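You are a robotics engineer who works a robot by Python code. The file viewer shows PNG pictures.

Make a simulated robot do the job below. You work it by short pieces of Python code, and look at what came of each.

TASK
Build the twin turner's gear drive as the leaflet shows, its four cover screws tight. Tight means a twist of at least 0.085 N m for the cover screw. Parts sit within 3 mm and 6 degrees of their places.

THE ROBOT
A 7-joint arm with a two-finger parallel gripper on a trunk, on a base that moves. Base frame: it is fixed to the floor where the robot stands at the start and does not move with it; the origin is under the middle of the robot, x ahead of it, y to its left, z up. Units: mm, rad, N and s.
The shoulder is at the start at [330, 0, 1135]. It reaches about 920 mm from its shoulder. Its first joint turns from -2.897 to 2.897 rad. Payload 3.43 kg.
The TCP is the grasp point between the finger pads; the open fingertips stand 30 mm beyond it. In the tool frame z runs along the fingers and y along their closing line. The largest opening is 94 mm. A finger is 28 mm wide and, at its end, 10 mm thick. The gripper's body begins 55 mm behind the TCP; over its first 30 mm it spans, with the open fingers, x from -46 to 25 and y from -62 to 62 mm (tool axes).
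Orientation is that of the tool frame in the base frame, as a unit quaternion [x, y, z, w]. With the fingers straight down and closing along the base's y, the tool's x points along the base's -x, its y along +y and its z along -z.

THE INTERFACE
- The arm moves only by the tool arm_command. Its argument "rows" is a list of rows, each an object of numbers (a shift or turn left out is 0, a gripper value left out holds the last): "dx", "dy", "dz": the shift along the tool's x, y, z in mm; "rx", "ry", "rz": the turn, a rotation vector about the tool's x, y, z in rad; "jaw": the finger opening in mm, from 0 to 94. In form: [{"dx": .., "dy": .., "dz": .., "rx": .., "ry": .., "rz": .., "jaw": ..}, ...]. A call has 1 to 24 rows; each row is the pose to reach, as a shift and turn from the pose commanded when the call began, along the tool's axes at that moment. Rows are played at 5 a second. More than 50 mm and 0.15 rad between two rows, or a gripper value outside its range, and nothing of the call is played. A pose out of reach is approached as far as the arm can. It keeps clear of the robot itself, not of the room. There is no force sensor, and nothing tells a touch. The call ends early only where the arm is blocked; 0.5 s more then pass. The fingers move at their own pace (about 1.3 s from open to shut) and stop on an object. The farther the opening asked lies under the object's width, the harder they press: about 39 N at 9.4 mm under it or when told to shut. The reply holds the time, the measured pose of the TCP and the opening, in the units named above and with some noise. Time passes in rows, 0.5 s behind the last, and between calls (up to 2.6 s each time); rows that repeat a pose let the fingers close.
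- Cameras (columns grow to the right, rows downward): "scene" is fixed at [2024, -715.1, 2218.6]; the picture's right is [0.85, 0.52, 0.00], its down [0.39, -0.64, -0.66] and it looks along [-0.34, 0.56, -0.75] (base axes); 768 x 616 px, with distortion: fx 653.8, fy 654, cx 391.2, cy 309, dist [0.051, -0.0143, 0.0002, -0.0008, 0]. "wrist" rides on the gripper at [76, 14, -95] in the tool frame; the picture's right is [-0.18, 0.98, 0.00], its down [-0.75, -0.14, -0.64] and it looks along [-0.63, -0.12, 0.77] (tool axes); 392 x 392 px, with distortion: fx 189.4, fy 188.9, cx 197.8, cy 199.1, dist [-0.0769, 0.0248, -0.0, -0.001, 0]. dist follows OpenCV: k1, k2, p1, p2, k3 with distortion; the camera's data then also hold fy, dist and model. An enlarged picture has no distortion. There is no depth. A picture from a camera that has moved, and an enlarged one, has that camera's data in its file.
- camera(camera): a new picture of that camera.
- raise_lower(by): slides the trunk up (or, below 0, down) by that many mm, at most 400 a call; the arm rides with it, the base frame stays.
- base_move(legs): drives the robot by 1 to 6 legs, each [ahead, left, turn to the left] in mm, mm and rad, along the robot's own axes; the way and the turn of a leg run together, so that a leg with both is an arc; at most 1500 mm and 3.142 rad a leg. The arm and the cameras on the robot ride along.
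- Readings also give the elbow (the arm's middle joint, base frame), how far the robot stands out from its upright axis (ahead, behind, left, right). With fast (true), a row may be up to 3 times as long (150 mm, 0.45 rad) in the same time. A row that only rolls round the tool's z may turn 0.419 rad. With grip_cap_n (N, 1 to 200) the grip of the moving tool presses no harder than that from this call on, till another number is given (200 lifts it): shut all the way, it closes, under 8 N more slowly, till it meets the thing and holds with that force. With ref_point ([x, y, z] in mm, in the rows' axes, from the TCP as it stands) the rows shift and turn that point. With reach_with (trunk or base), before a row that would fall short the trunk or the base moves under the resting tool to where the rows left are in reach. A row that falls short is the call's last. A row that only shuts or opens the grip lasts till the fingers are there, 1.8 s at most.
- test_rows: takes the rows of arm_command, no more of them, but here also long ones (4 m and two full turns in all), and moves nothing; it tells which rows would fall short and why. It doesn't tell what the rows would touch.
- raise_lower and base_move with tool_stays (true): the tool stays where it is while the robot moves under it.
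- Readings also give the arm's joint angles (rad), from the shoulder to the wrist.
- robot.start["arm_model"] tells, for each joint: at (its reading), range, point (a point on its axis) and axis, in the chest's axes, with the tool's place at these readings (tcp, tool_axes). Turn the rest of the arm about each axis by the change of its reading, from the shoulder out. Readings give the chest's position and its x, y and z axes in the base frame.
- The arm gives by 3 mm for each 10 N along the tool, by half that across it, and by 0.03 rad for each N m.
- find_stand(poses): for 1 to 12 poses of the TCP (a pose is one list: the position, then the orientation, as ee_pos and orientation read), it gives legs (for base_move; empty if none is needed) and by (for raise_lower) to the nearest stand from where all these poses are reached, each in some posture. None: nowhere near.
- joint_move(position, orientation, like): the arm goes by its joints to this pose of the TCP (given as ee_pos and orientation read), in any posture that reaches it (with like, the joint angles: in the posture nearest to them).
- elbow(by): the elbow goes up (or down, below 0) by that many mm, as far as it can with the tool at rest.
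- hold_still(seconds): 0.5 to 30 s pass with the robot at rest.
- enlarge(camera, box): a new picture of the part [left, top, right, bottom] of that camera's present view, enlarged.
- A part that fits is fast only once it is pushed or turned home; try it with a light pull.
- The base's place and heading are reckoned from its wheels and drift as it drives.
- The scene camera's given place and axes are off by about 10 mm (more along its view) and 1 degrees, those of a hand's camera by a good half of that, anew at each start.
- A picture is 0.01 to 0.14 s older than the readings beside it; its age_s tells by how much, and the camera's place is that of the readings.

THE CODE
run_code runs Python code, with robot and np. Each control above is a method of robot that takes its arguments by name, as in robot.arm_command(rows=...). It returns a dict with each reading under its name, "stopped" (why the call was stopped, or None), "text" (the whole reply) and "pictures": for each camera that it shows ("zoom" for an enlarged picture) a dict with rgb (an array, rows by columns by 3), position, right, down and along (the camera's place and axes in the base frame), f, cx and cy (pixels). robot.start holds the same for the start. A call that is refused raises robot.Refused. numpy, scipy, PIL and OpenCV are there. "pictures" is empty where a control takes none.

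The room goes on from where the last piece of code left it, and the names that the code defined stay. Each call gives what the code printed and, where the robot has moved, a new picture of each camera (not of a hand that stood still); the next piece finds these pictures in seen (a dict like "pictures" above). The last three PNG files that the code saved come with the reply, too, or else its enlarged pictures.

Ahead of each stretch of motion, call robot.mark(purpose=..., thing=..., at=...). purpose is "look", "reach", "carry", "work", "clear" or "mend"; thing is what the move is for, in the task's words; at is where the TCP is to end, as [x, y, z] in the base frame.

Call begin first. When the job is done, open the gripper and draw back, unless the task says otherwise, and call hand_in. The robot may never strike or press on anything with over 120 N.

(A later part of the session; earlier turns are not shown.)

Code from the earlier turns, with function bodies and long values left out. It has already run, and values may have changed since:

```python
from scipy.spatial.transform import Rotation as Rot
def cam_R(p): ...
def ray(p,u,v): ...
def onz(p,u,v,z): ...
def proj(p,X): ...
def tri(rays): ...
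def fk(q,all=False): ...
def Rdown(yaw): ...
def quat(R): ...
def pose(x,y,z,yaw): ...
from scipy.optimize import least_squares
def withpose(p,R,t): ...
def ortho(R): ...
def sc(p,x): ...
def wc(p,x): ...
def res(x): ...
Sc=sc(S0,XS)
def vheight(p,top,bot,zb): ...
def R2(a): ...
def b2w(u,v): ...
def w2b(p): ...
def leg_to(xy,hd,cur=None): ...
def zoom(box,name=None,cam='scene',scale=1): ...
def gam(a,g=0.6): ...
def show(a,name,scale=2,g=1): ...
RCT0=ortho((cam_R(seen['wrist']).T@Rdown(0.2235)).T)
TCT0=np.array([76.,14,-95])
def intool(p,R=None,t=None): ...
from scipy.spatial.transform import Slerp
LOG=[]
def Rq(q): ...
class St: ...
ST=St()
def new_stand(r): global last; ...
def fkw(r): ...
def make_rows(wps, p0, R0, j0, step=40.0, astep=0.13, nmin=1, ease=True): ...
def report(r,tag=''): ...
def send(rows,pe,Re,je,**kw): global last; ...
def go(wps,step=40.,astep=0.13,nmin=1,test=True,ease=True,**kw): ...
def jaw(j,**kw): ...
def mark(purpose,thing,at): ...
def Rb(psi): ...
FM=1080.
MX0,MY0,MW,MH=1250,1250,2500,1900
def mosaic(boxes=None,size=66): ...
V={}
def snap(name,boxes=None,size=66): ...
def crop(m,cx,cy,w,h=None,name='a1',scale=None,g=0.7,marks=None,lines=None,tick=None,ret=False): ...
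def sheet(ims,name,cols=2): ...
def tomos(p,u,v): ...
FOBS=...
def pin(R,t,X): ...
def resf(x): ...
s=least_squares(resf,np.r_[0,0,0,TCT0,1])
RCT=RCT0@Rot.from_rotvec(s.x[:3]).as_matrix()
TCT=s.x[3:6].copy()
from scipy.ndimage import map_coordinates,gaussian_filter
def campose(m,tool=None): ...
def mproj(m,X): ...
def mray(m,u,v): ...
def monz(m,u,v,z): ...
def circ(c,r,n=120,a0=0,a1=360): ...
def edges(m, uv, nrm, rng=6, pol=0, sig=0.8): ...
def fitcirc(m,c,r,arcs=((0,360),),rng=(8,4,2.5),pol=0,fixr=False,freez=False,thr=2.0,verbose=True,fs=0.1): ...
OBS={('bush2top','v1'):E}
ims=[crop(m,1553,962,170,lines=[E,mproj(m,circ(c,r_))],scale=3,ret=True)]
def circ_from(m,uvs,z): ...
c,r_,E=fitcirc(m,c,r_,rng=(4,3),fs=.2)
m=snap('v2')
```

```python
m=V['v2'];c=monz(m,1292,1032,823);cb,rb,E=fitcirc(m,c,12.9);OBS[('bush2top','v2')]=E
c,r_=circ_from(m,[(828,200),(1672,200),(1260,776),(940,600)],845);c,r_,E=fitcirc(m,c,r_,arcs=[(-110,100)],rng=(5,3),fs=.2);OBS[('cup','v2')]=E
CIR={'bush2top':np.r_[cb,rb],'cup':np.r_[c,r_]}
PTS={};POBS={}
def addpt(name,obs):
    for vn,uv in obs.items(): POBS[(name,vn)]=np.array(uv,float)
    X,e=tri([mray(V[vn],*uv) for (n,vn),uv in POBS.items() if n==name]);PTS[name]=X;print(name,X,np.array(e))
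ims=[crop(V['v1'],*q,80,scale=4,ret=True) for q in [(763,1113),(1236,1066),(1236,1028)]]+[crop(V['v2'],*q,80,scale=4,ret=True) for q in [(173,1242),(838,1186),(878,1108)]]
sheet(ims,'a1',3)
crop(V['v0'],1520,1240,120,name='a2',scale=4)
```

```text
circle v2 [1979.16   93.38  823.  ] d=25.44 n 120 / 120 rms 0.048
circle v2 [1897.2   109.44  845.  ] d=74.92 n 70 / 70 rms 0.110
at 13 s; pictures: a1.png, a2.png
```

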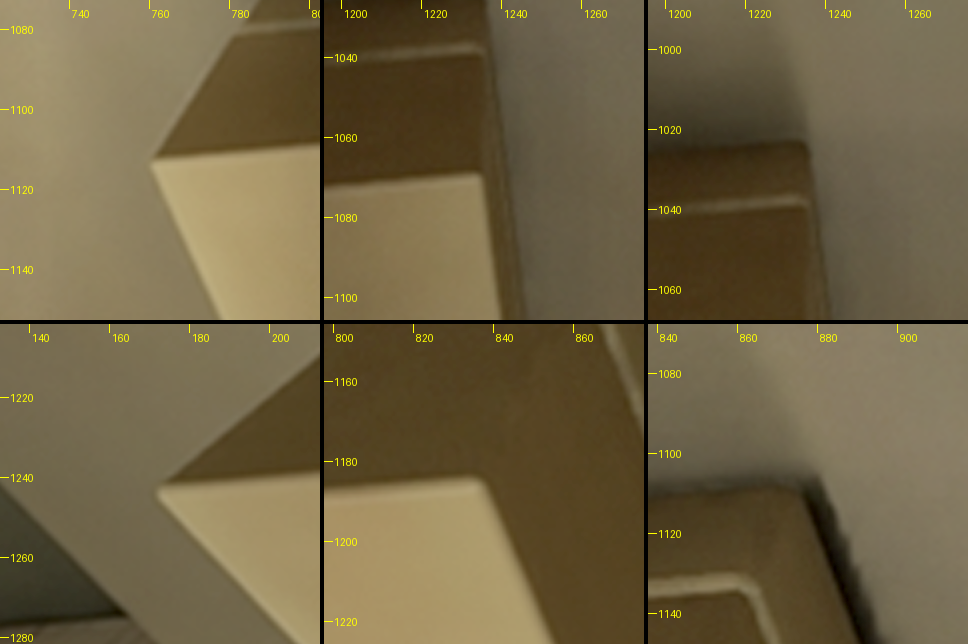

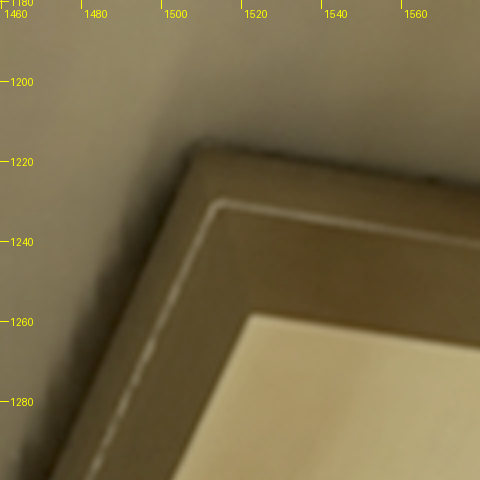

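```python
addpt('wa',{'v0':(1522,1258),'v1':(760,1112.5),'v2':(171,1243)})
addpt('wb',{'v1':(1235.5,1069),'v2':(837.5,1184)})
addpt('wb0',{'v1':(1235.5,1023),'v2':(877,1107.5)})
from scipy.sparse import lil_matrix
FP=[1.33,0.]  # pad base offset, finger x offset
def BA(views=None,sp=0.8,sr=0.002,cal=True,verbose=True,extra=None):
    global RCT,TCT
    views=views or sorted({k[1] for k in OBS}|{k[1] for k in POBS})
    ob=[k for k in OBS if k[1] in views];po=[k for k in POBS if k[1] in views]
    cn=sorted({k[0] for k in ob});pn=sorted({k[0] for k in po})
    iv={v:8+6*i for i,v in enumerate(views)};n=8+6*len(views);ic={c:n+4*i for i,c in enumerate(cn)};n+=4*len(cn);ip={c:n+3*i for i,c in enumerate(pn)};n+=3*len(pn)
    x0=np.zeros(n);x0[:3]=Rot.from_matrix(RCT0.T@RCT).as_rotvec();x0[3:6]=TCT;x0[6:8]=FP
    for c in cn:x0[ic[c]:ic[c]+4]=CIR[c]
    for c in pn:x0[ip[c]:ip[c]+3]=PTS[c]
    Dc={k:np.c_[(OBS[k][::3]-[MX0,MY0])/FM,np.ones(len(OBS[k][::3]))] for k in ob}
    def tool(x,v):
        p,R=V[v]['fk'];i=iv[v];return p+x[i:i+3],Rot.from_rotvec(x[i+3:i+6]).as_matrix()@R
    def f(dx,parts=False):
        x=x0+dx;Rc=RCT0@Rot.from_rotvec(x[:3]).as_matrix();tc=x[3:6];r={}
        r['prior']=np.r_[x[:3]/0.009,(tc-TCT0)/6,x[7]/2.] if cal else dx[:8]/np.r_[[1e-5]*3,[1e-3]*5]
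        r['fing']=np.concatenate([(pin(Rc,tc,[xx+x[7],s*(g/2+x[6]),30])[0]-[u,v])/1.2 for g,xx,s,u,v in FOBS])
        cp={}
        for v in views:
            p,R=tool(x,v);cp[v]=(R@Rc,p+R@tc);i=iv[v];r['pose',v]=np.r_[x[i:i+3]/sp,x[i+3:i+6]/sr]
        for k in ob:
            R,t=cp[k[1]];c=x[ic[k[0]]:ic[k[0]]+4];D=Dc[k]@R.T;lam=(c[2]-t[2])/D[:,2];Q=t+D*lam[:,None]
            r[k]=(np.linalg.norm(Q[:,:2]-c[:2],axis=1)-c[3])*FM/lam/1.2
        for k in po: r['pt',k]=(pin(*cp[k[1]],x[ip[k[0]]:ip[k[0]]+3])[0]-POBS[k])/0.8
        if extra: r['extra']=np.array(extra(lambda c:x[ic[c]:ic[c]+4] if c in ic else x[ip[c]:ip[c]+3]))
        return r if parts else np.concatenate(list(r.values()))
    sc_=np.ones(n);sc_[:3]=.003
    for v in views: sc_[iv[v]+3:iv[v]+6]=.003
    s=least_squares(f,np.zeros(n),x_scale=sc_,loss='soft_l1',f_scale=2.);x=x0+s.x
    cov=np.linalg.pinv(s.jac.T@s.jac);sd=np.sqrt(np.diag(cov))
    RCT=RCT0@Rot.from_rotvec(x[:3]).as_matrix();TCT=x[3:6].copy();FP[:]=x[6:8]
    for v in views: V[v]['tool']=tool(x,v)
    for c in cn: CIR[c]=x[ic[c]:ic[c]+4].copy()
    for c in pn: PTS[c]=x[ip[c]:ip[c]+3].copy()
    if verbose:
        r=f(s.x,True);print('cost',s.cost,'cam rot',np.degrees(x[:3]),'+-',np.degrees(sd[:3]),'t',TCT,'+-',sd[3:6],'pad',x[6:8],'fing rms',r['fing'].std())
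        for v in views: print(' ',v,x[iv[v]:iv[v]+3],x[iv[v]+3:iv[v]+6]*1000,{k[0]:round(float(np.sqrt((r[k]**2).mean())),1) for k in ob if k[1]==v},{k[0]:round(float(np.linalg.norm(r['pt',k])),1) for k in po if k[1]==v})
        for c in cn: print(' ',c,CIR[c][:3],'d=%.2f'%(2*CIR[c][3]),sd[ic[c]:ic[c]+3])
        for c in pn: print(' ',c,PTS[c])
BA()
for L in LOG: print(L['r']['ee_pos'],L['r']['chest position'],L['cam']['position'])
```

```text
wa [1962.89 -104.38  830.29] [1.76 0.63 1.46]
wb [1984.56   11.82  825.97] [0.48 0.48]
wb0 [1985.83   11.29  800.13] [0.55 0.55]
cost 23.04498196640212 cam rot [ 0.41 -0.33  0.5 ] +- [0.17 0.16 0.1 ] t [ 81.38  10.98 -90.8 ] +- [1.93 0.44 0.66] pad [ 1.45 -0.45] fing rms 1.0002486758012457
  v0 [ 0.06 -0.04 -0.05] [-1.92  0.13  1.3 ] {'cup': 0.1} {'wa': 0.6}
  v1 [-0.01  0.7   0.5 ] [ 0.58  0.08 -0.01] {'bush2top': 0.4, 'cup': 0.3} {'wa': 0.3, 'wb': 0.0, 'wb0': 0.2}
  v2 [-0.05 -0.65 -0.44] [ 1.44  0.35 -1.27] {'bush2top': 0.1, 'cup': 0.9} {'wa': 0.5, 'wb': 0.0, 'wb0': 0.2}
  bush2top [1982.1    92.18  816.49] d=26.40 [1.93 0.73 1.18]
  cup [1896.92  108.99  835.77] d=81.15 [1.96 0.73 1.1 ]
  wa [1961.81 -105.57  828.28]
  wb [1982.2    12.92  827.99]
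  wb0 [1982.99   12.4   802.47]
Traceback (most recent call last):
  File "code30", line 46, in <module>
    for L in LOG: print(L['r']['ee_pos'],L['r']['chest position'],L['cam']['position'])
                                                                  ~~~~~~~~^^^^^^^^^^^^
KeyError: 'position'
at 13 s; pictures: none, as the robot has not moved
```

```python
c=CIR['bush2top']
ims=[]
for vn in ['v1','v2']:
    m=V[vn];q=mproj(m,c[:3])[0]
    L=[mproj(m,circ(c[:3]+[0,0,dz],rr,200)) for dz,rr in [(0,c[3]),(-4,13.5),(-14,9.5),(-14,5.2)]]
    ims.append(crop(m,q[0],q[1]-10,200,scale=4,lines=L,ret=True))
sheet(ims,'a1')
for L in LOG: print(L['r']['ee_pos'],L['r']['chest position'])
for v in V.values(): print(v['position']-v['fk'][0]-v['fk'][1]@TCT0,v['ee']-v['fk'][0])
z=zoom([530,430,610,500],'a2')
```

```text
[1935.7, 35.4, 967.8] [1392.2, -215.7, 1134.9]
[1977.7, 90.5, 883.8] [1392.3, -215.7, 1134.9]
[-0.71 -0.96 -2.23] [-0.03 -1.05 -0.23]
[ 0.2  -1.35  0.31] [ 1.04  1.08 -0.37]
[ 1.12 -2.31 -1.87] [-0.2  -1.28 -1.22]
at 13 s; pictures: a1.png, a2.png
```

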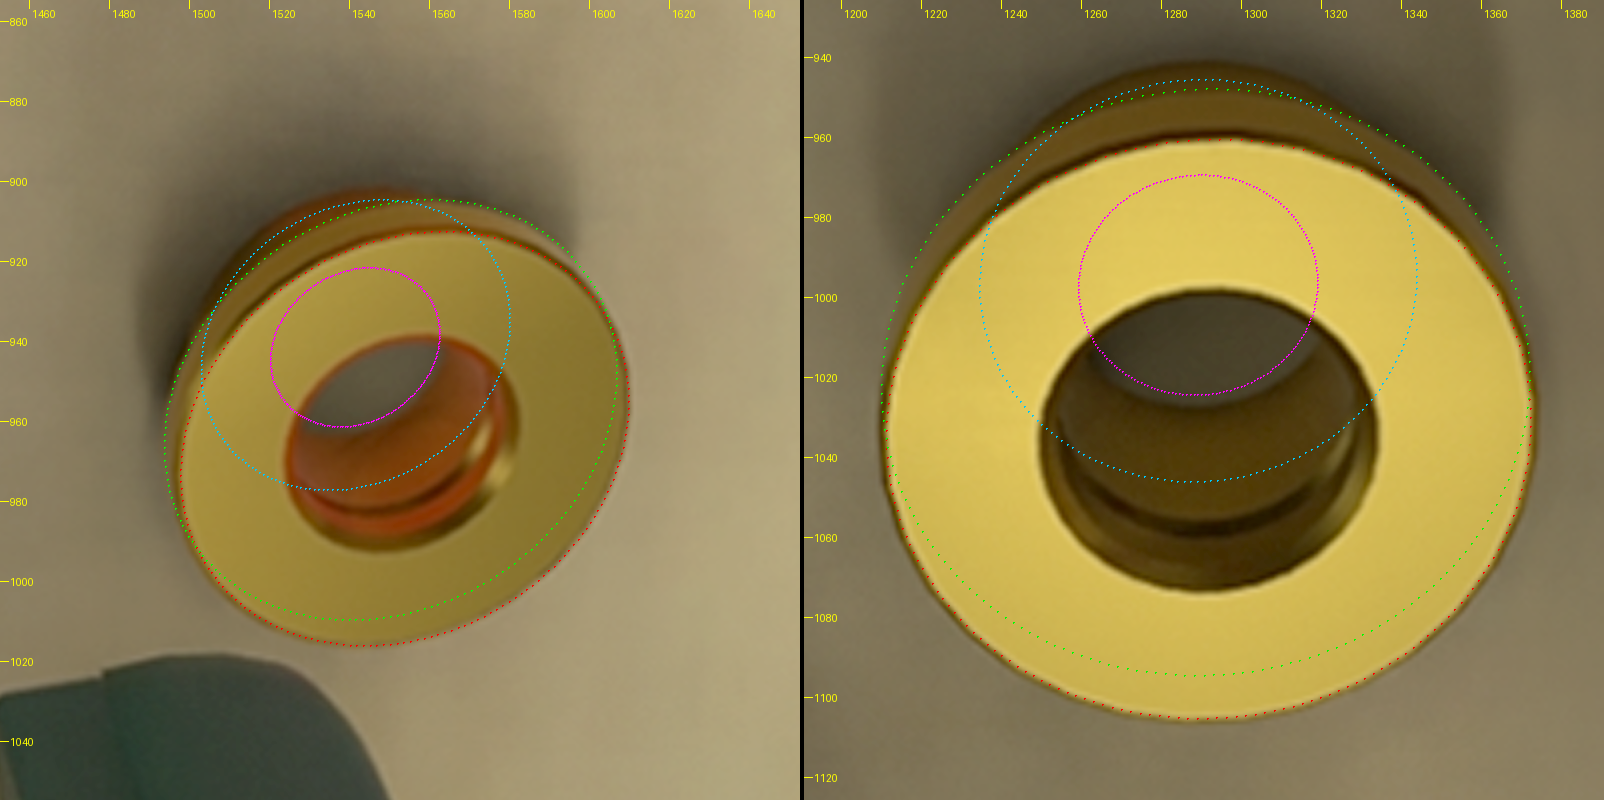

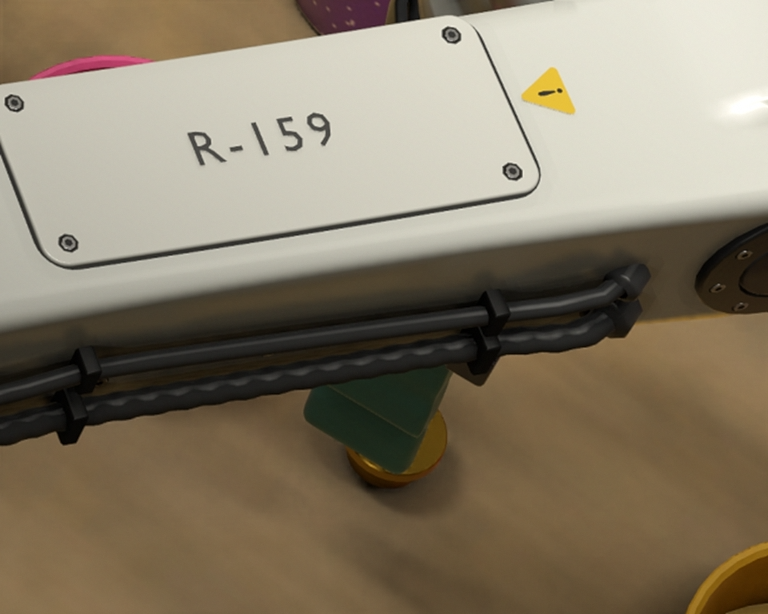

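```python
def box_for(m,X,half):
    # native-pixel box round a world point, for the current tool pose
    R,t=campose(m);c=(np.array(X)-t)@R;x,y=c[0]/c[2],c[1]/c[2];r2=x*x+y*y;k=1-0.0769*r2+0.0248*r2*r2
    u,v=197.8+189.4*x*k,199.1+188.9*y*k
    return (max(u-half,0),max(v-half,0),min(u+half,392),min(v+half,392))
m=snap('v2b',[box_for(V['v2'],CIR['bush2top'][:3],33)]);m['tool']=V['v2']['tool']
fitcirc(m,CIR['bush2top'][:3],13.2,fixr=True,freez=True);fitcirc(V['v2'],CIR['bush2top'][:3],13.2,fixr=True,freez=True)
print(m['position'],V['v2']['position'],m['along'],V['v2']['along'])
```

```text
circle v2b [1982.2    92.11  816.18] d=26.40 n 120 / 120 rms 0.021
circle v2 [1982.19   92.16  816.34] d=26.40 n 120 / 120 rms 0.020
[1904.4  109.3  978.2] [1904.4  109.3  978.2] [ 0.62 -0.17 -0.77] [ 0.62 -0.17 -0.77]
at 13 s; pictures: 182_zoom.png
```

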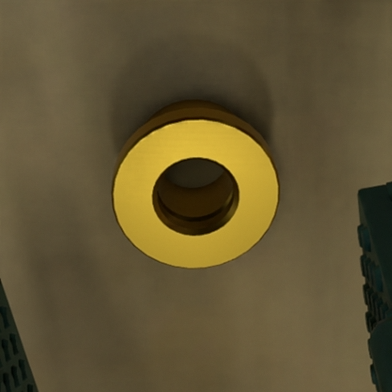

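```python
def cur(m): return m.get('tool',m['fk'])
def rel(m,X):
    p,R=cur(m);return R.T@(np.array(X)-p)
tg=CIR['bush2top'][:3]+[0,0,25.8]
d=tg-cur(V['v2'])[0];print(d)
r=go((ST.p+d,None,36.),step=20)
m=snap('v3',[(140,130,270,260)]);c,_,E=fitcirc(m,CIR['bush2top'][:3],13.2,fixr=True,freez=True,rng=(20,8,4,2.5));print(rel(m,c))
q=mproj(m,c)[0];crop(m,q[0],q[1],600,lines=[E])
```

```text
[  4.24   1.04 -42.28]
 t=14.0 stopped=None fk=[1982.46   91.4   843.74] ee=[1982.1, 90.7, 842.2] fk-cmd=[-1.78  0.36  1.02] rot(mrad,tool)=[ 0.78  3.42 -2.31] grip=39.8 q=[0.127, 1.461, -1.644, 0.616, -1.573, 1.442, -2.347] trunk=[-330.0, 280.0]
circle v3 [1980.08   93.08  819.48] d=26.40 n 118 / 119 rms 0.038
[ 2.42  1.51 24.27]
at 14 s; pictures: scene, wrist, a1.png
```

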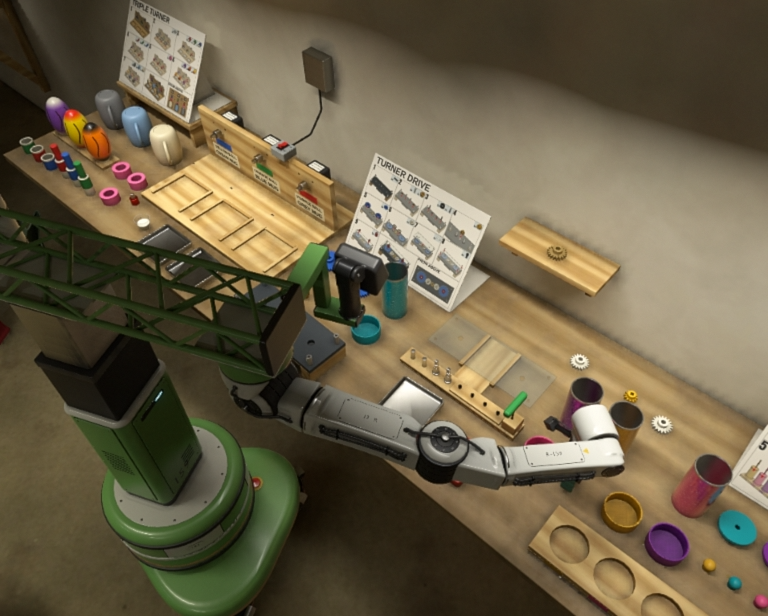

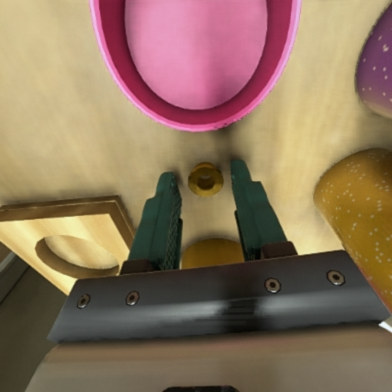

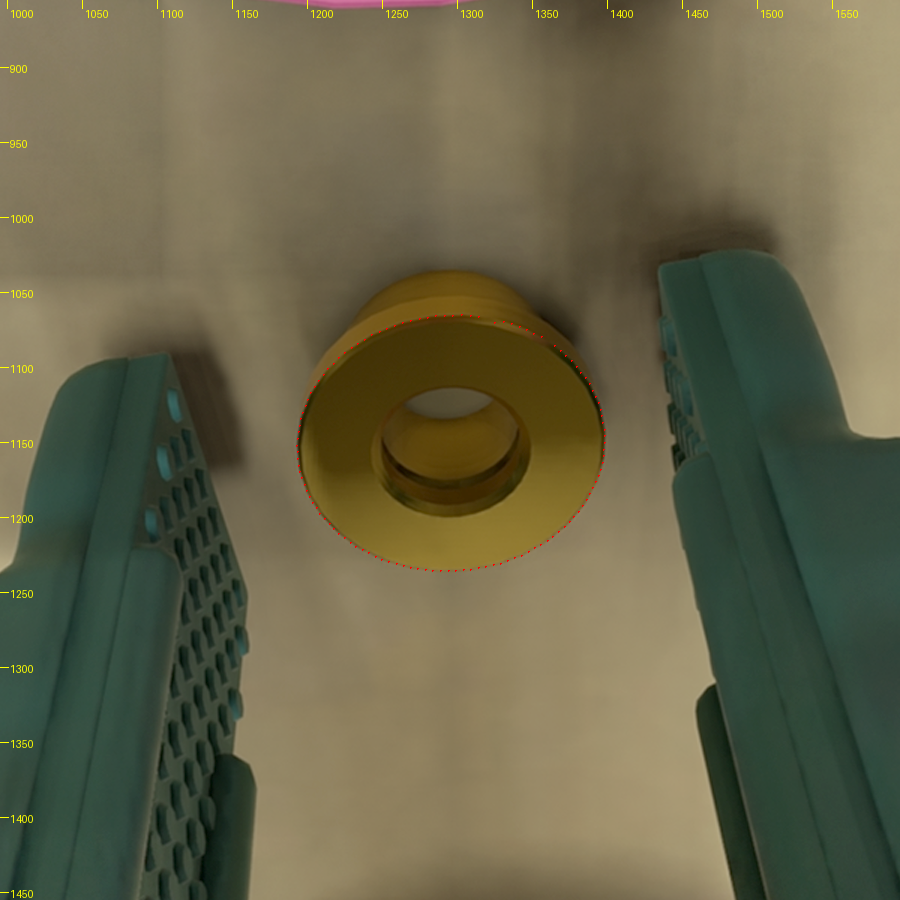

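```python
def make_rows(wps,p0,R0,j0,step=40.,astep=0.13,nmin=1,ease=True):
    P=[p0]+[np.array(w[0],float) for w in wps];Rs=[R0]+[w[1] for w in wps];J=[j0]+[w[2] for w in wps]
    c=[0]
    for i in range(1,len(P)):
        a=np.linalg.norm(Rot.from_matrix(Rs[i-1].T@Rs[i]).as_rotvec())
        st=wps[i-1][3] if len(wps[i-1])>3 and wps[i-1][3] else step
        c.append(c[-1]+max(np.linalg.norm(P[i]-P[i-1])/st,a/astep,1e-3))
    c=np.array(c);n=max(int(np.ceil(c[-1]-1e-6)),nmin)
    if ease and n>=3: w=np.ones(n+1);w[0]=.6;w[-1]=.4
    else: w=np.ones(n)
    s=np.cumsum(w)/w.sum()*c[-1];s[-1]=c[-1]
    sl=Slerp(c,Rot.from_matrix(np.array(Rs)));rows=[];jl=j0
    for si in s:
        p=np.array([np.interp(si,c,[q[k] for q in P]) for k in range(3)]);R=sl(min(si,c[-1])).as_matrix()
        d=R0.T@(p-p0);rv=Rot.from_matrix(R0.T@R).as_rotvec()
        row=dict(dx=d[0],dy=d[1],dz=d[2],rx=rv[0],ry=rv[1],rz=rv[2])
        j=J[min(int(np.searchsorted(c,si-1e-9)),len(J)-1)]
        if abs(j-jl)>1e-6: row['jaw']=j;jl=j
        rows.append({k:round(float(v),4) for k,v in row.items()})
    return rows
def go(wps,step=40.,astep=0.13,nmin=1,test=True,ease=True,hold=0,**kw):
    if not isinstance(wps,list): wps=[wps]
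    W=[];R=ST.R;j=ST.jaw
    for w in wps:
        R=w[1] if len(w)>1 and w[1] is not None else R;j=w[2] if len(w)>2 and w[2] is not None else j
        W.append((np.array(w[0],float),R,j,w[3] if len(w)>3 else None))
    rows=make_rows(W,ST.p,ST.R,ST.jaw,step,astep,nmin,ease)
    rows+=[{k:v for k,v in rows[-1].items() if k!='jaw'}]*hold
    assert len(rows)<=24,len(rows)
    if test:
        t=robot.test_rows(rows=rows)
        if 'every row is in reach' not in t['text']: raise RuntimeError('NOT SENT: '+t['text'])
    return send(rows,*W[-1][:3],**kw)
m=snap('v3',[(0,0,392,260)])
for vn,uv in [('v1',(1553,965)),('v2',(1292,1035)),('v3',(1296,1156))]:
    m=V[vn];c,r_,E=fitcirc(m,monz(m,*uv,816.5),6.95,rng=(4,2.5));OBS[('bush2in',vn)]=E
CIR['bush2in']=np.r_[c,r_]
m=V['v3'];c,r_,E=fitcirc(m,CIR['cup'][:3],CIR['cup'][3],arcs=[(-80,70)],rng=(12,5,3),fs=.2);OBS[('cup','v3')]=E
BA(extra=lambda g:[(g('bush2in')[2]-g('bush2top')[2])/0.1])
print(rel(V['v3'],CIR['bush2in'][:3]))
crop(m,1250,600,1500,1200,lines=[E,OBS[('bush2in','v3')]])
```

```text
circle v1 [1982.05   92.05  816.5 ] d=13.90 n 119 / 120 rms 0.020
circle v2 [1982.15   92.17  816.5 ] d=13.91 n 120 / 120 rms 0.015
circle v3 [1982.47   92.57  816.5 ] d=13.84 n 107 / 111 rms 0.099
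circle v3 [1897.08  109.48  835.77] d=81.04 n 47 / 47 rms 0.114
cost 44.575987625264816 cam rot [ 0.33 -0.34  0.49] +- [0.16 0.15 0.1 ] t [ 81.48  11.03 -90.64] +- [1.92 0.41 0.65] pad [ 1.43 -0.48] fing rms 0.9710888707125465
  v0 [ 0.04 -0.04 -0.16] [-2.23  0.24  1.7 ] {'cup': 0.2} {'wa': 0.8}
  v1 [-0.18  0.87  0.63] [ 0.76 -1.13  0.13] {'bush2top': 0.4, 'cup': 0.4, 'bush2in': 0.2} {'wa': 0.3, 'wb': 0.2, 'wb0': 0.4}
  v2 [ 0.05 -0.45 -0.36] [ 1.07 -0.57 -1.66] {'bush2top': 0.1, 'cup': 0.9, 'bush2in': 0.1} {'wa': 0.4, 'wb': 0.1, 'wb0': 0.3}
  v3 [ 0.08 -0.3  -0.08] [0.16 2.05 0.01] {'bush2in': 0.6, 'cup': 1.3} {}
  bush2in [1982.48   92.27  816.43] d=13.91 [1.88 0.54 0.98]
  bush2top [1982.43   92.32  816.45] d=26.44 [1.88 0.55 0.98]
  cup [1897.17  109.19  835.42] d=81.26 [1.93 0.56 0.95]
  wa [1962.03 -105.55  828.34]
  wb [1982.46   13.03  828.04]
  wb0 [1983.29   12.51  802.56]
[ 0.01  1.19 27.23]
at 14 s; pictures: a1.png
```

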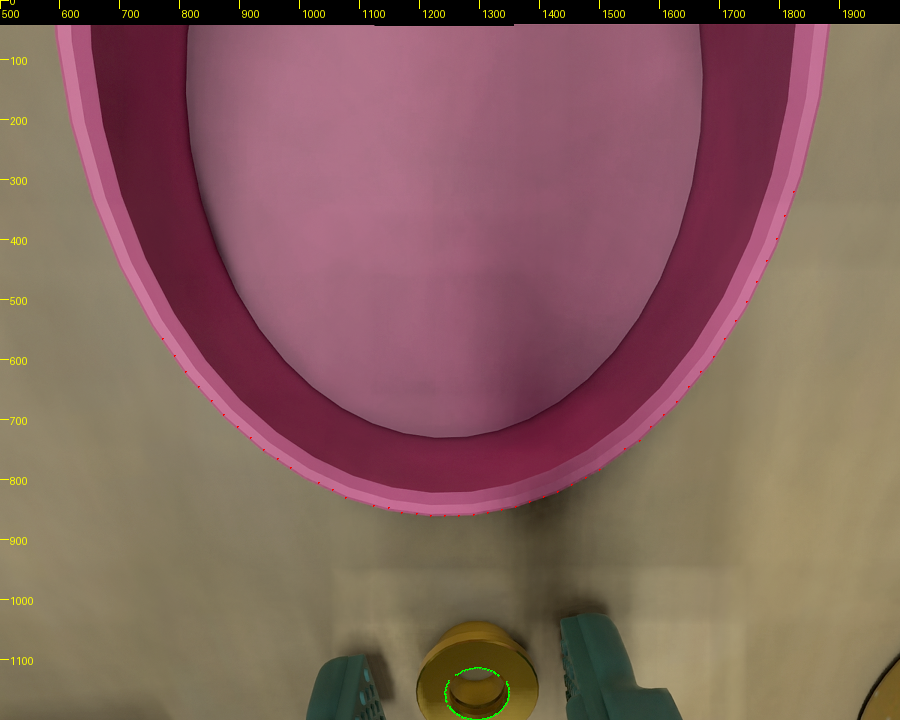

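```python
def tmove(d,j=None,n=1,hold=0,**kw):
    return go((ST.p+ST.R@np.array(d,float),None,j),nmin=n,hold=hold,ease=False,**kw)
def grip(d=(0,0,0),j=0.,**kw):
    d=np.array(d,float);row=dict(dx=float(d[0]),dy=float(d[1]),dz=float(d[2]))
    rows=([row] if np.any(d) else [])+[dict(row,jaw=float(j))]
    return send(rows,ST.p+ST.R@d,ST.R,float(j),**kw)
r=grip((0,1.2,1.5))
m=snap('v4',[(140,130,270,260)]);c,_,E=fitcirc(m,CIR['bush2in'][:3],6.955,fixr=True,freez=True,rng=(12,6,3,2));print(rel(m,c))
q=mproj(m,c)[0];crop(m,q[0],q[1],500,lines=[E])
```

```text
t=15.3 stopped=None fk=[1982.87   93.5   842.45] ee=[1983.3, 92.1, 842.2] fk-cmd=[-1.47  1.26  1.24] rot(mrad,tool)=[-0.77  1.67 -3.4 ] grip=25.5 q=[0.12, 1.459, -1.644, 0.606, -1.573, 1.438, -2.351] trunk=[-330.0, 280.0]
circle v4 [1982.36   93.57  816.17] d=13.91 n 106 / 106 rms 0.087
[ 0.47  0.01 26.28]
at 15 s; pictures: scene, wrist, a1.png
```

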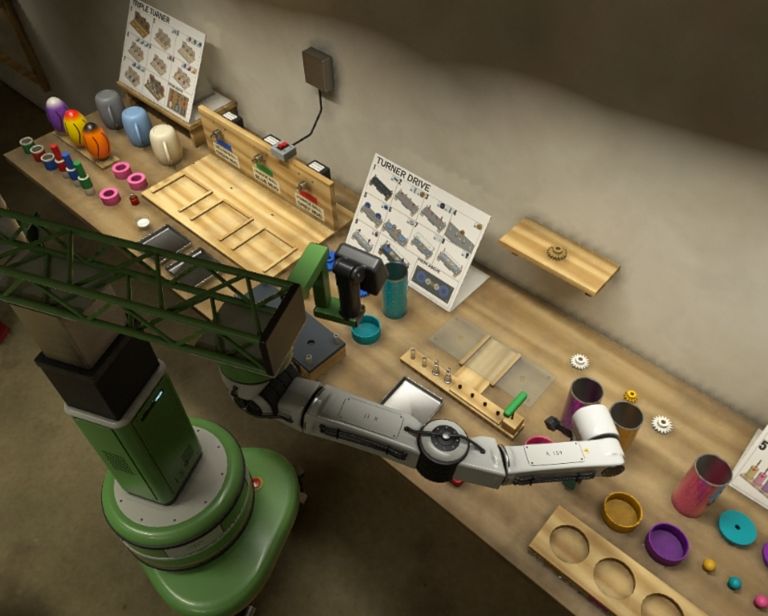

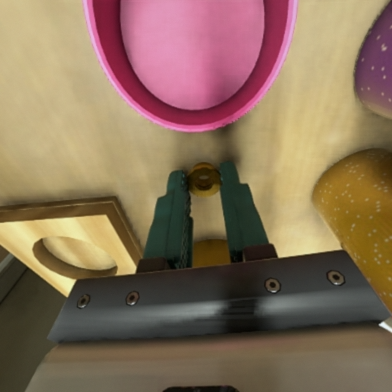

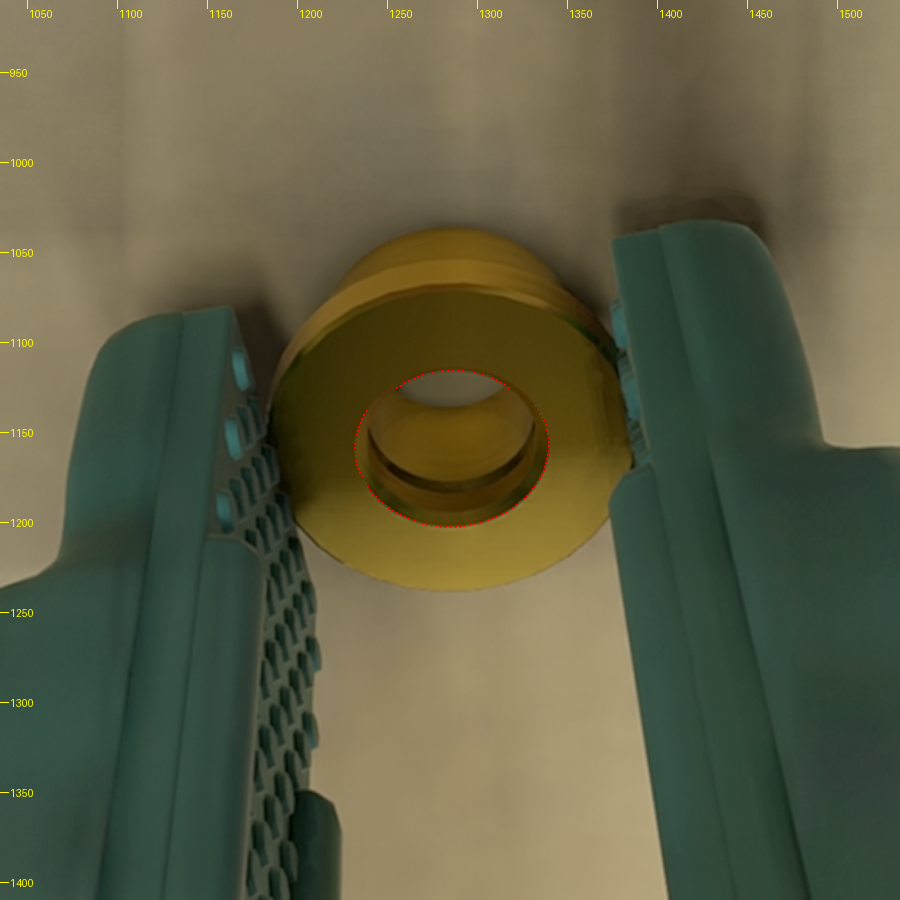

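```python
mark('carry','bush (brass)',[1251,68,882])
r=go([(ST.p+[-4,-3,70],None,None,30),([1900,75,985],),([1530,110,1010],Rb(0))],step=45)
m=snap('v5');show(m['rgb'],'a1',0.5)
```

```text
t=18.8 stopped=None fk=[1529.05  108.88 1011.13] ee=[1528.9, 107.8, 1010.3] fk-cmd=[-0.95 -1.12  1.13] rot(mrad,tool)=[-0.31  3.03 -3.57] grip=25.5 q=[0.113, 1.772, -1.473, 2.091, -1.346, 1.552, -0.768] trunk=[-330.0, 280.0]
at 19 s; pictures: scene, wrist, a1.png
```

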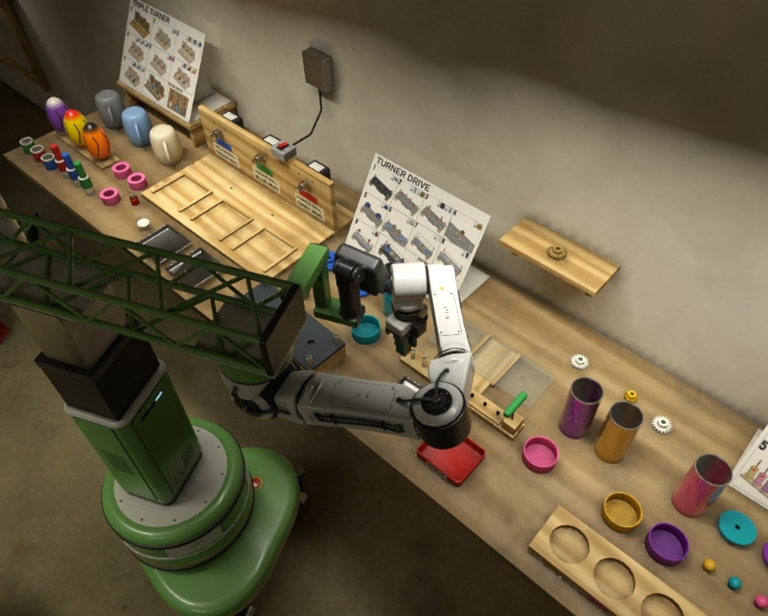

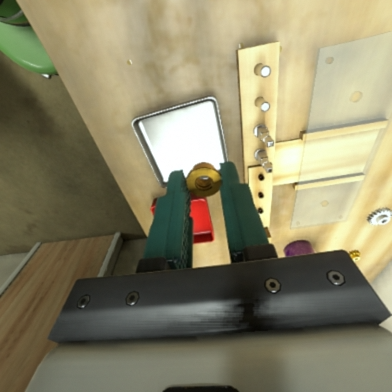

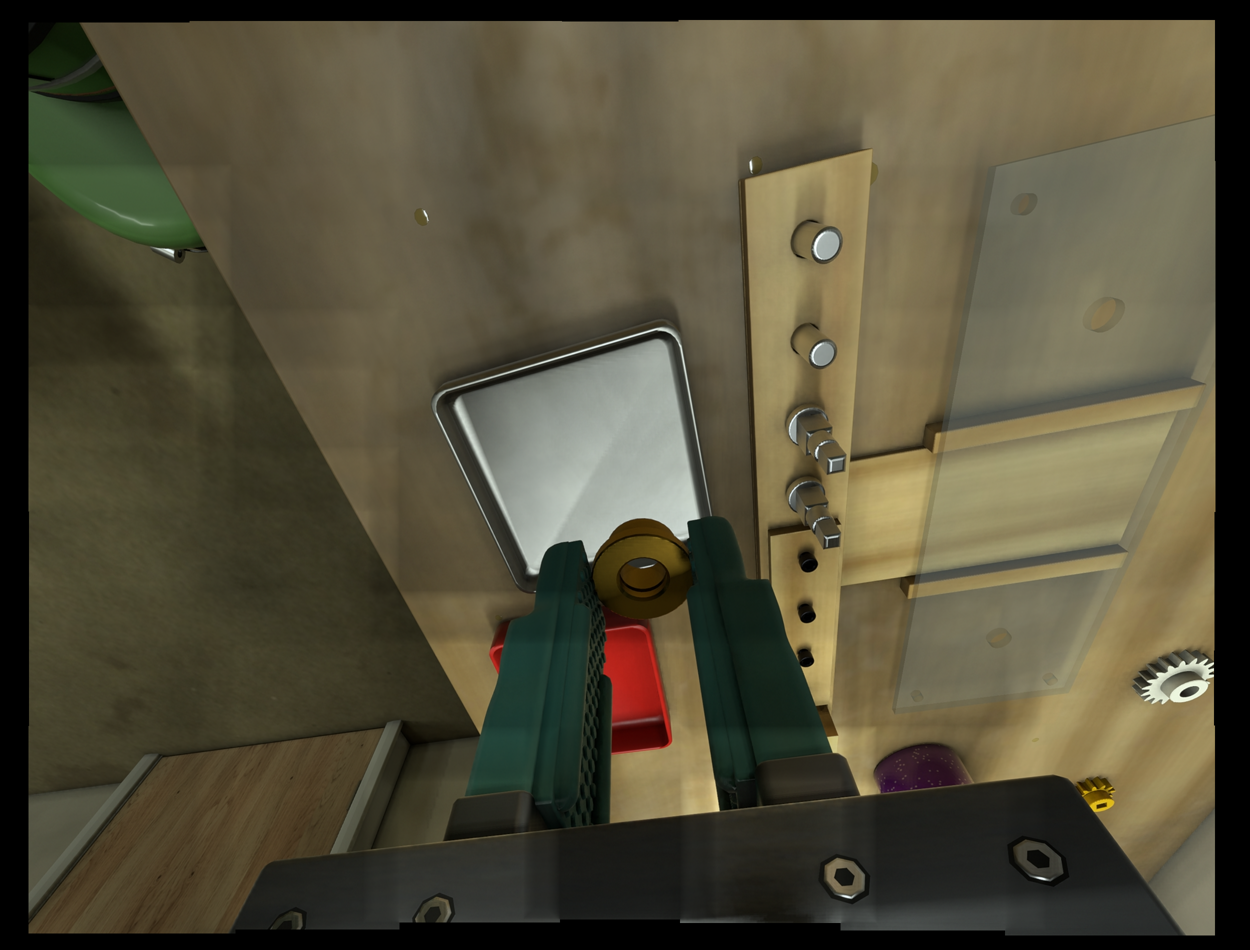

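```python
r=go([([1330,72,975],),([1256,68,945],)],step=45)
m=snap('v6');show(m['rgb'],'a1',0.5)
```

```text
Traceback (most recent call last):
  File "code37", line 2, in <module>
    r=go([([1330,72,975],),([1256,68,945],)],step=45)
  File "code34", line 33, in go
    if 'every row is in reach' not in t['text']: raise RuntimeError('NOT SENT: '+t['text'])
                                                 ^^^^^^^^^^^^^^^^^^^^^^^^^^^^^^^^^^^^^^^^^^
RuntimeError: NOT SENT: would fall short: row 1, 2, 3, 4, 5, 6, 7, 8 (row 1: the arm would meet the robot's body; short by 18.0 mm and 0.0 rad; another posture of the arm reaches the last pose; with reach_with the robot looks for a place from which the rows are in reach)
at 19 s; pictures: scene, wrist
```

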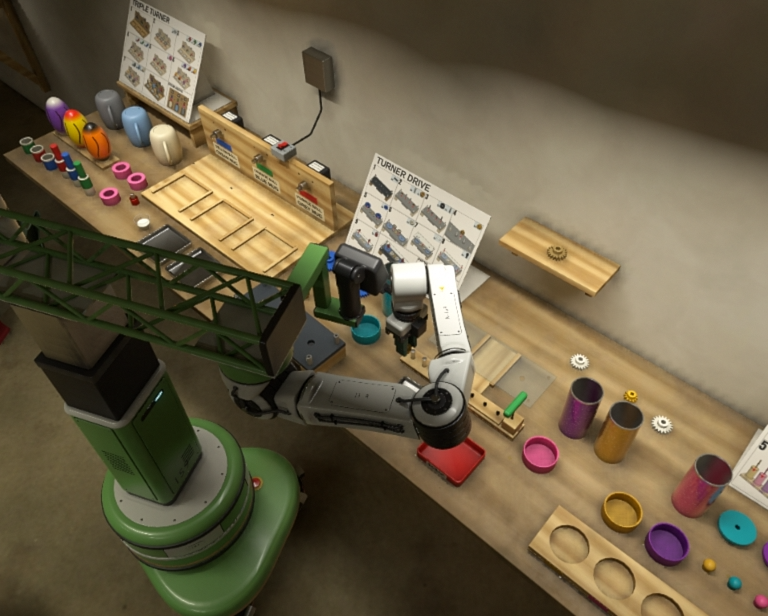

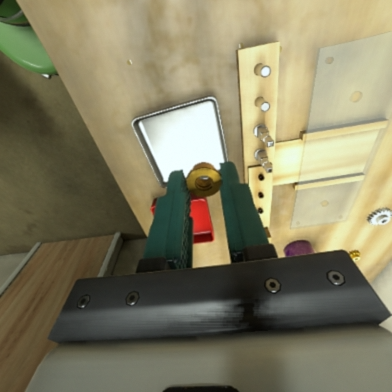

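```python
def trial(wps,step=45,astep=0.13):
    if not isinstance(wps,list): wps=[wps]
    W=[];R=ST.R
    for w in wps:
        R=w[1] if len(w)>1 and w[1] is not None else R;W.append((np.array(w[0],float),R,ST.jaw))
    rows=make_rows(W,ST.p,ST.R,ST.jaw,step,astep)
    if len(rows)>24: rows=make_rows(W,ST.p,ST.R,ST.jaw,step*len(rows)/22,astep*len(rows)/22)
    return robot.test_rows(rows=rows)['text']
for z in [990,970,950,930,910]:
    print(z,trial([([1540,105,z],),([1256,68,z],),([1256,68,882],)]))
print(trial([([1560,200,990],),([1400,200,980],),([1200,160,980],),([1060,110,980],),([1060,110,882],)]))
for z in [1250,1300,1350,1400]: print(z,onz(Sc,352,322,z),onz(Sc,370,268,z+80))
z=zoom([270,220,480,390],'a1')
```

```text
990 every row is in reach
970 every row is in reach
950 every row is in reach
930 every row is in reach
910 every row is in reach
every row is in reach
1250 [1511.59  -71.88 1250.  ] [1506.16    4.36 1330.  ]
1300 [1537.84 -105.11 1300.  ] [1535.08  -36.16 1380.  ]
1350 [1564.08 -138.35 1350.  ] [1563.99  -76.67 1430.  ]
1400 [1590.33 -171.58 1400.  ] [1592.9  -117.19 1480.  ]
at 19 s; pictures: scene, wrist, a1.png
```

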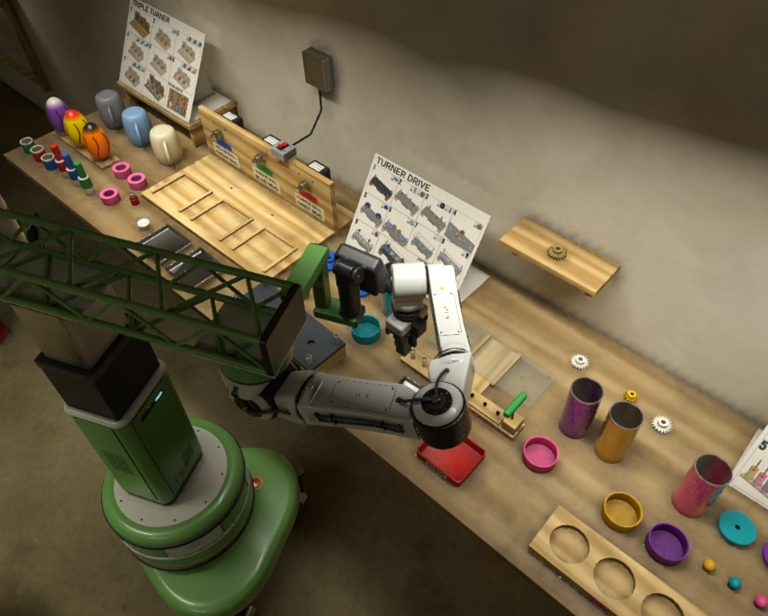

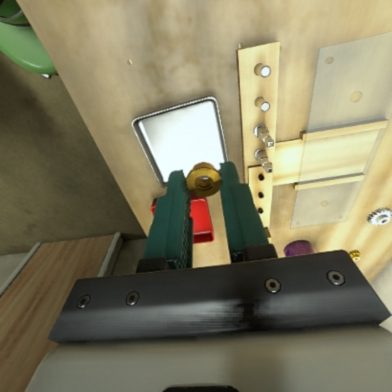

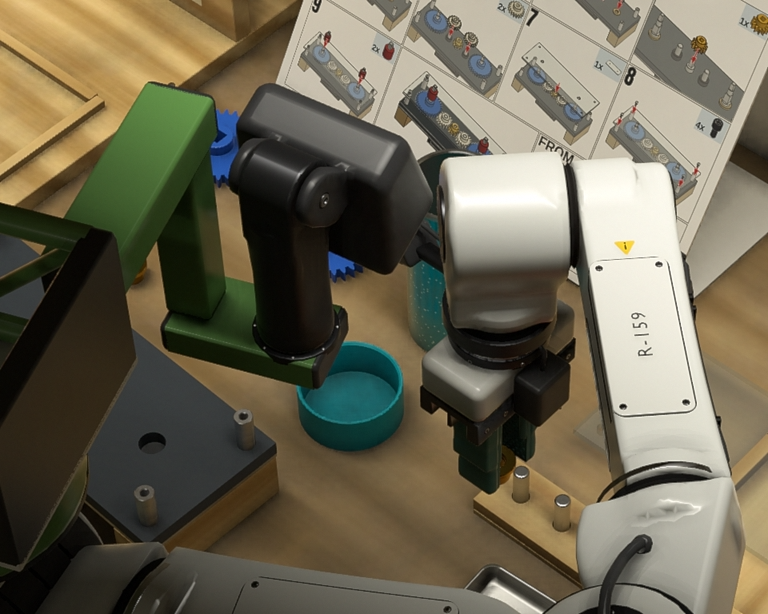

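```python
r=go([([1515,107,975],),([1330,74,955],),([1256,68,945],)],step=45)
m=snap('v6');show(m['rgb'],'a1',0.5)
```

```text
t=21.6 stopped=None fk=[1257.05   68.59  941.47] ee=[1256.9, 68.1, 946.2] fk-cmd=[ 1.05  0.59 -3.53] rot(mrad,tool)=[-0.33  0.86 -2.15] grip=25.5 q=[-0.707, 1.478, -1.478, 2.239, -1.587, 1.7, 0.188] trunk=[-330.0, 280.0]
at 22 s; pictures: scene, wrist, a1.png
```

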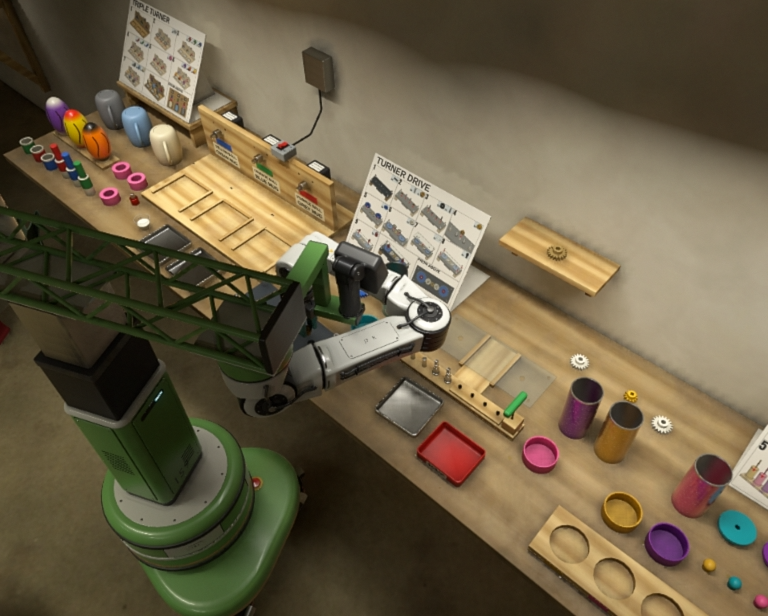

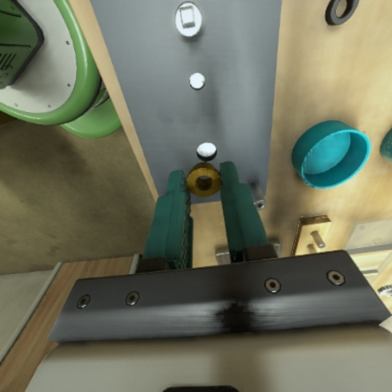

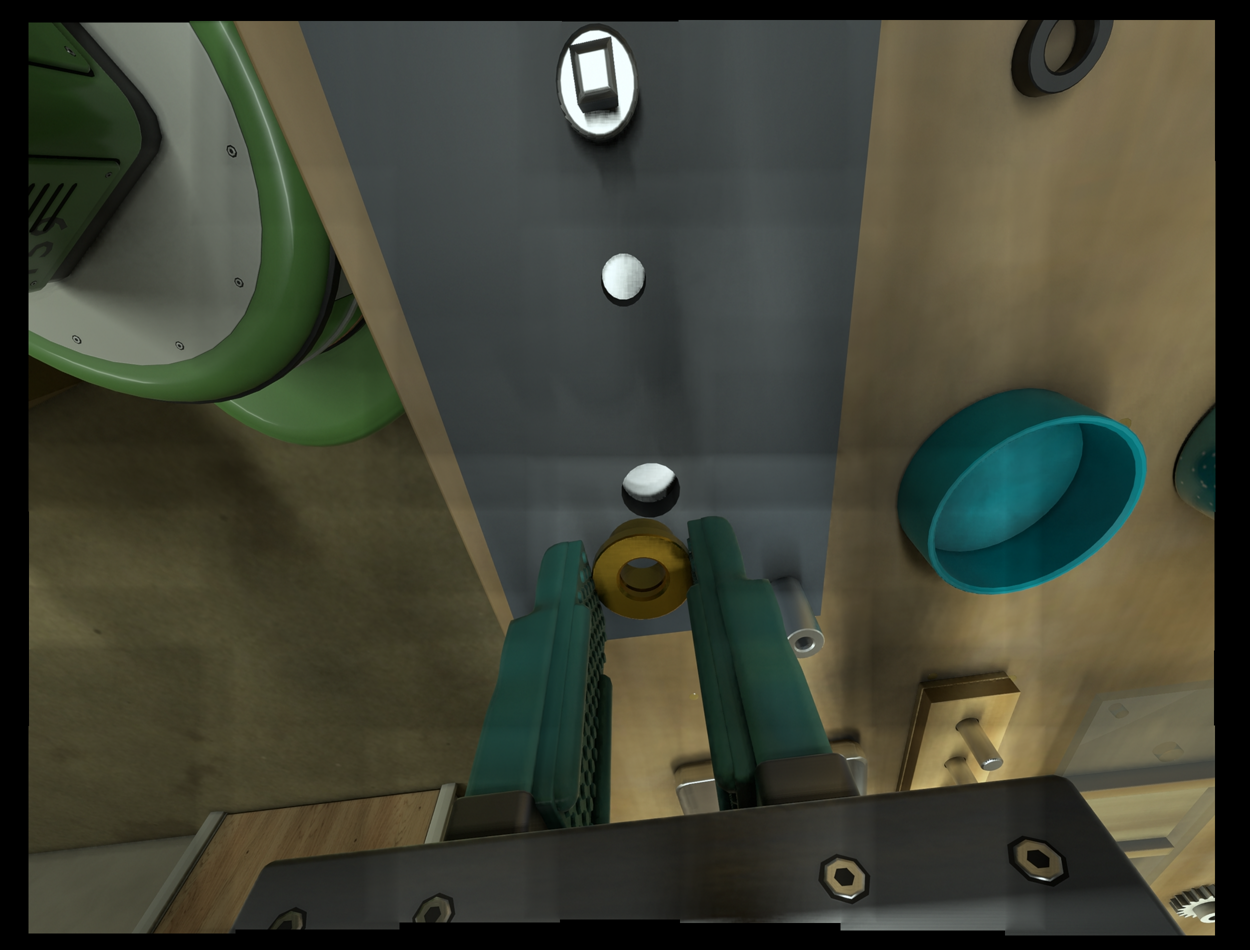

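```python
for L in LOG: print(L['r']['chest position'],L['r']['chest axes'])
for v in V.values():
    Rm=ortho(cam_R(v))@RCT0.T
    print(v['name'],'cam-cmd',v['position']-v['cmd'][0]-v['cmd'][1]@TCT0,'ee-cmd',v['ee']-v['cmd'][0],'fk-cmd',v['fk'][0]-v['cmd'][0],'rot cam-cmd',Rot.from_matrix(Rm@v['cmd'][1].T).as_rotvec()*1000,'rot fk-cmd',Rot.from_matrix(v['fk'][1]@v['cmd'][1].T).as_rotvec()*1000)
m=V['v6']
ims=[crop(m,*q,200,scale=3,ret=True,g='auto') for q in [(1300,980),(1247,560),(1610,1270)]]+[crop(m,1195,165,300,scale=2,ret=True,g=1)]
sheet(ims,'a1')
```

```text
[1392.2, -215.7, 1134.9] [[0.9751, 0.2219, -0.0002], [-0.2219, 0.9751, 0.0], [0.0002, 0.0001, 1.0]]
[1392.3, -215.7, 1134.9] [[0.9751, 0.2218, -0.0003], [-0.2218, 0.9751, 0.0], [0.0002, 0.0001, 1.0]]
[1392.3, -215.7, 1134.9] [[0.9751, 0.2217, -0.0003], [-0.2217, 0.9751, 0.0], [0.0002, 0.0001, 1.0]]
[1392.2, -215.8, 1135.0] [[0.9751, 0.2217, -0.0002], [-0.2217, 0.9751, 0.0], [0.0002, 0.0001, 1.0]]
[1391.6, -216.0, 1134.7] [[0.9751, 0.2217, -0.0002], [-0.2217, 0.9751, -0.0001], [0.0002, 0.0001, 1.0]]
[1392.7, -216.6, 1140.1] [[0.9751, 0.2218, -0.0001], [-0.2218, 0.9751, -0.0001], [0.0001, 0.0002, 1.0]]
v0 cam-cmd [-0.71 -0.96 -2.23] ee-cmd [-0.03 -1.05 -0.23] fk-cmd [0. 0. 0.] rot cam-cmd [-0.66  0.    0.93] rot fk-cmd [0. 0. 0.]
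v1 cam-cmd [ 0.03 -1.95 -1.4 ] ee-cmd [ 0.7  0.4 -2.2] fk-cmd [-0.34 -0.68 -1.83] rot cam-cmd [ 1.06  3.26 -1.07] rot fk-cmd [-1.7   2.07  1.13]
v2 cam-cmd [-0.97 -0.75 -1.8 ] ee-cmd [-2.3  0.5 -1.2] fk-cmd [-2.1   1.78  0.02] rot cam-cmd [-1.13  3.23  1.36] rot fk-cmd [-0.24  0.79  3.26]
v2b cam-cmd [-0.97 -0.75 -1.8 ] ee-cmd [-2.3  0.5 -1.2] fk-cmd [-2.1   1.78  0.02] rot cam-cmd [-1.13  3.23  1.36] rot fk-cmd [-0.24  0.79  3.26]
v3 cam-cmd [-2.01 -1.59  0.18] ee-cmd [-2.14 -0.34 -0.52] fk-cmd [-1.78  0.36  1.02] rot cam-cmd [-0.49  2.23  2.01] rot fk-cmd [-0.51  3.47  2.31]
v4 cam-cmd [-1.91 -2.18  0.48] ee-cmd [-1.04 -0.13  0.98] fk-cmd [-1.47  1.26  1.24] rot cam-cmd [-0.43  2.64  0.82] rot fk-cmd [0.9 1.6 3.4]
v5 cam-cmd [-1.3  -3.28  0.1 ] ee-cmd [-1.1 -2.2  0.3] fk-cmd [-0.95 -1.12  1.13] rot cam-cmd [0.76 4.49 0.82] rot fk-cmd [0.81 2.94 3.57]
v6 cam-cmd [ 0.7  -2.18 -0.3 ] ee-cmd [0.9 0.1 1.2] fk-cmd [ 1.05  0.59 -3.53] rot cam-cmd [1.47 2.75 0.36] rot fk-cmd [0.46 0.79 2.15]
at 22 s; pictures: a1.png
```

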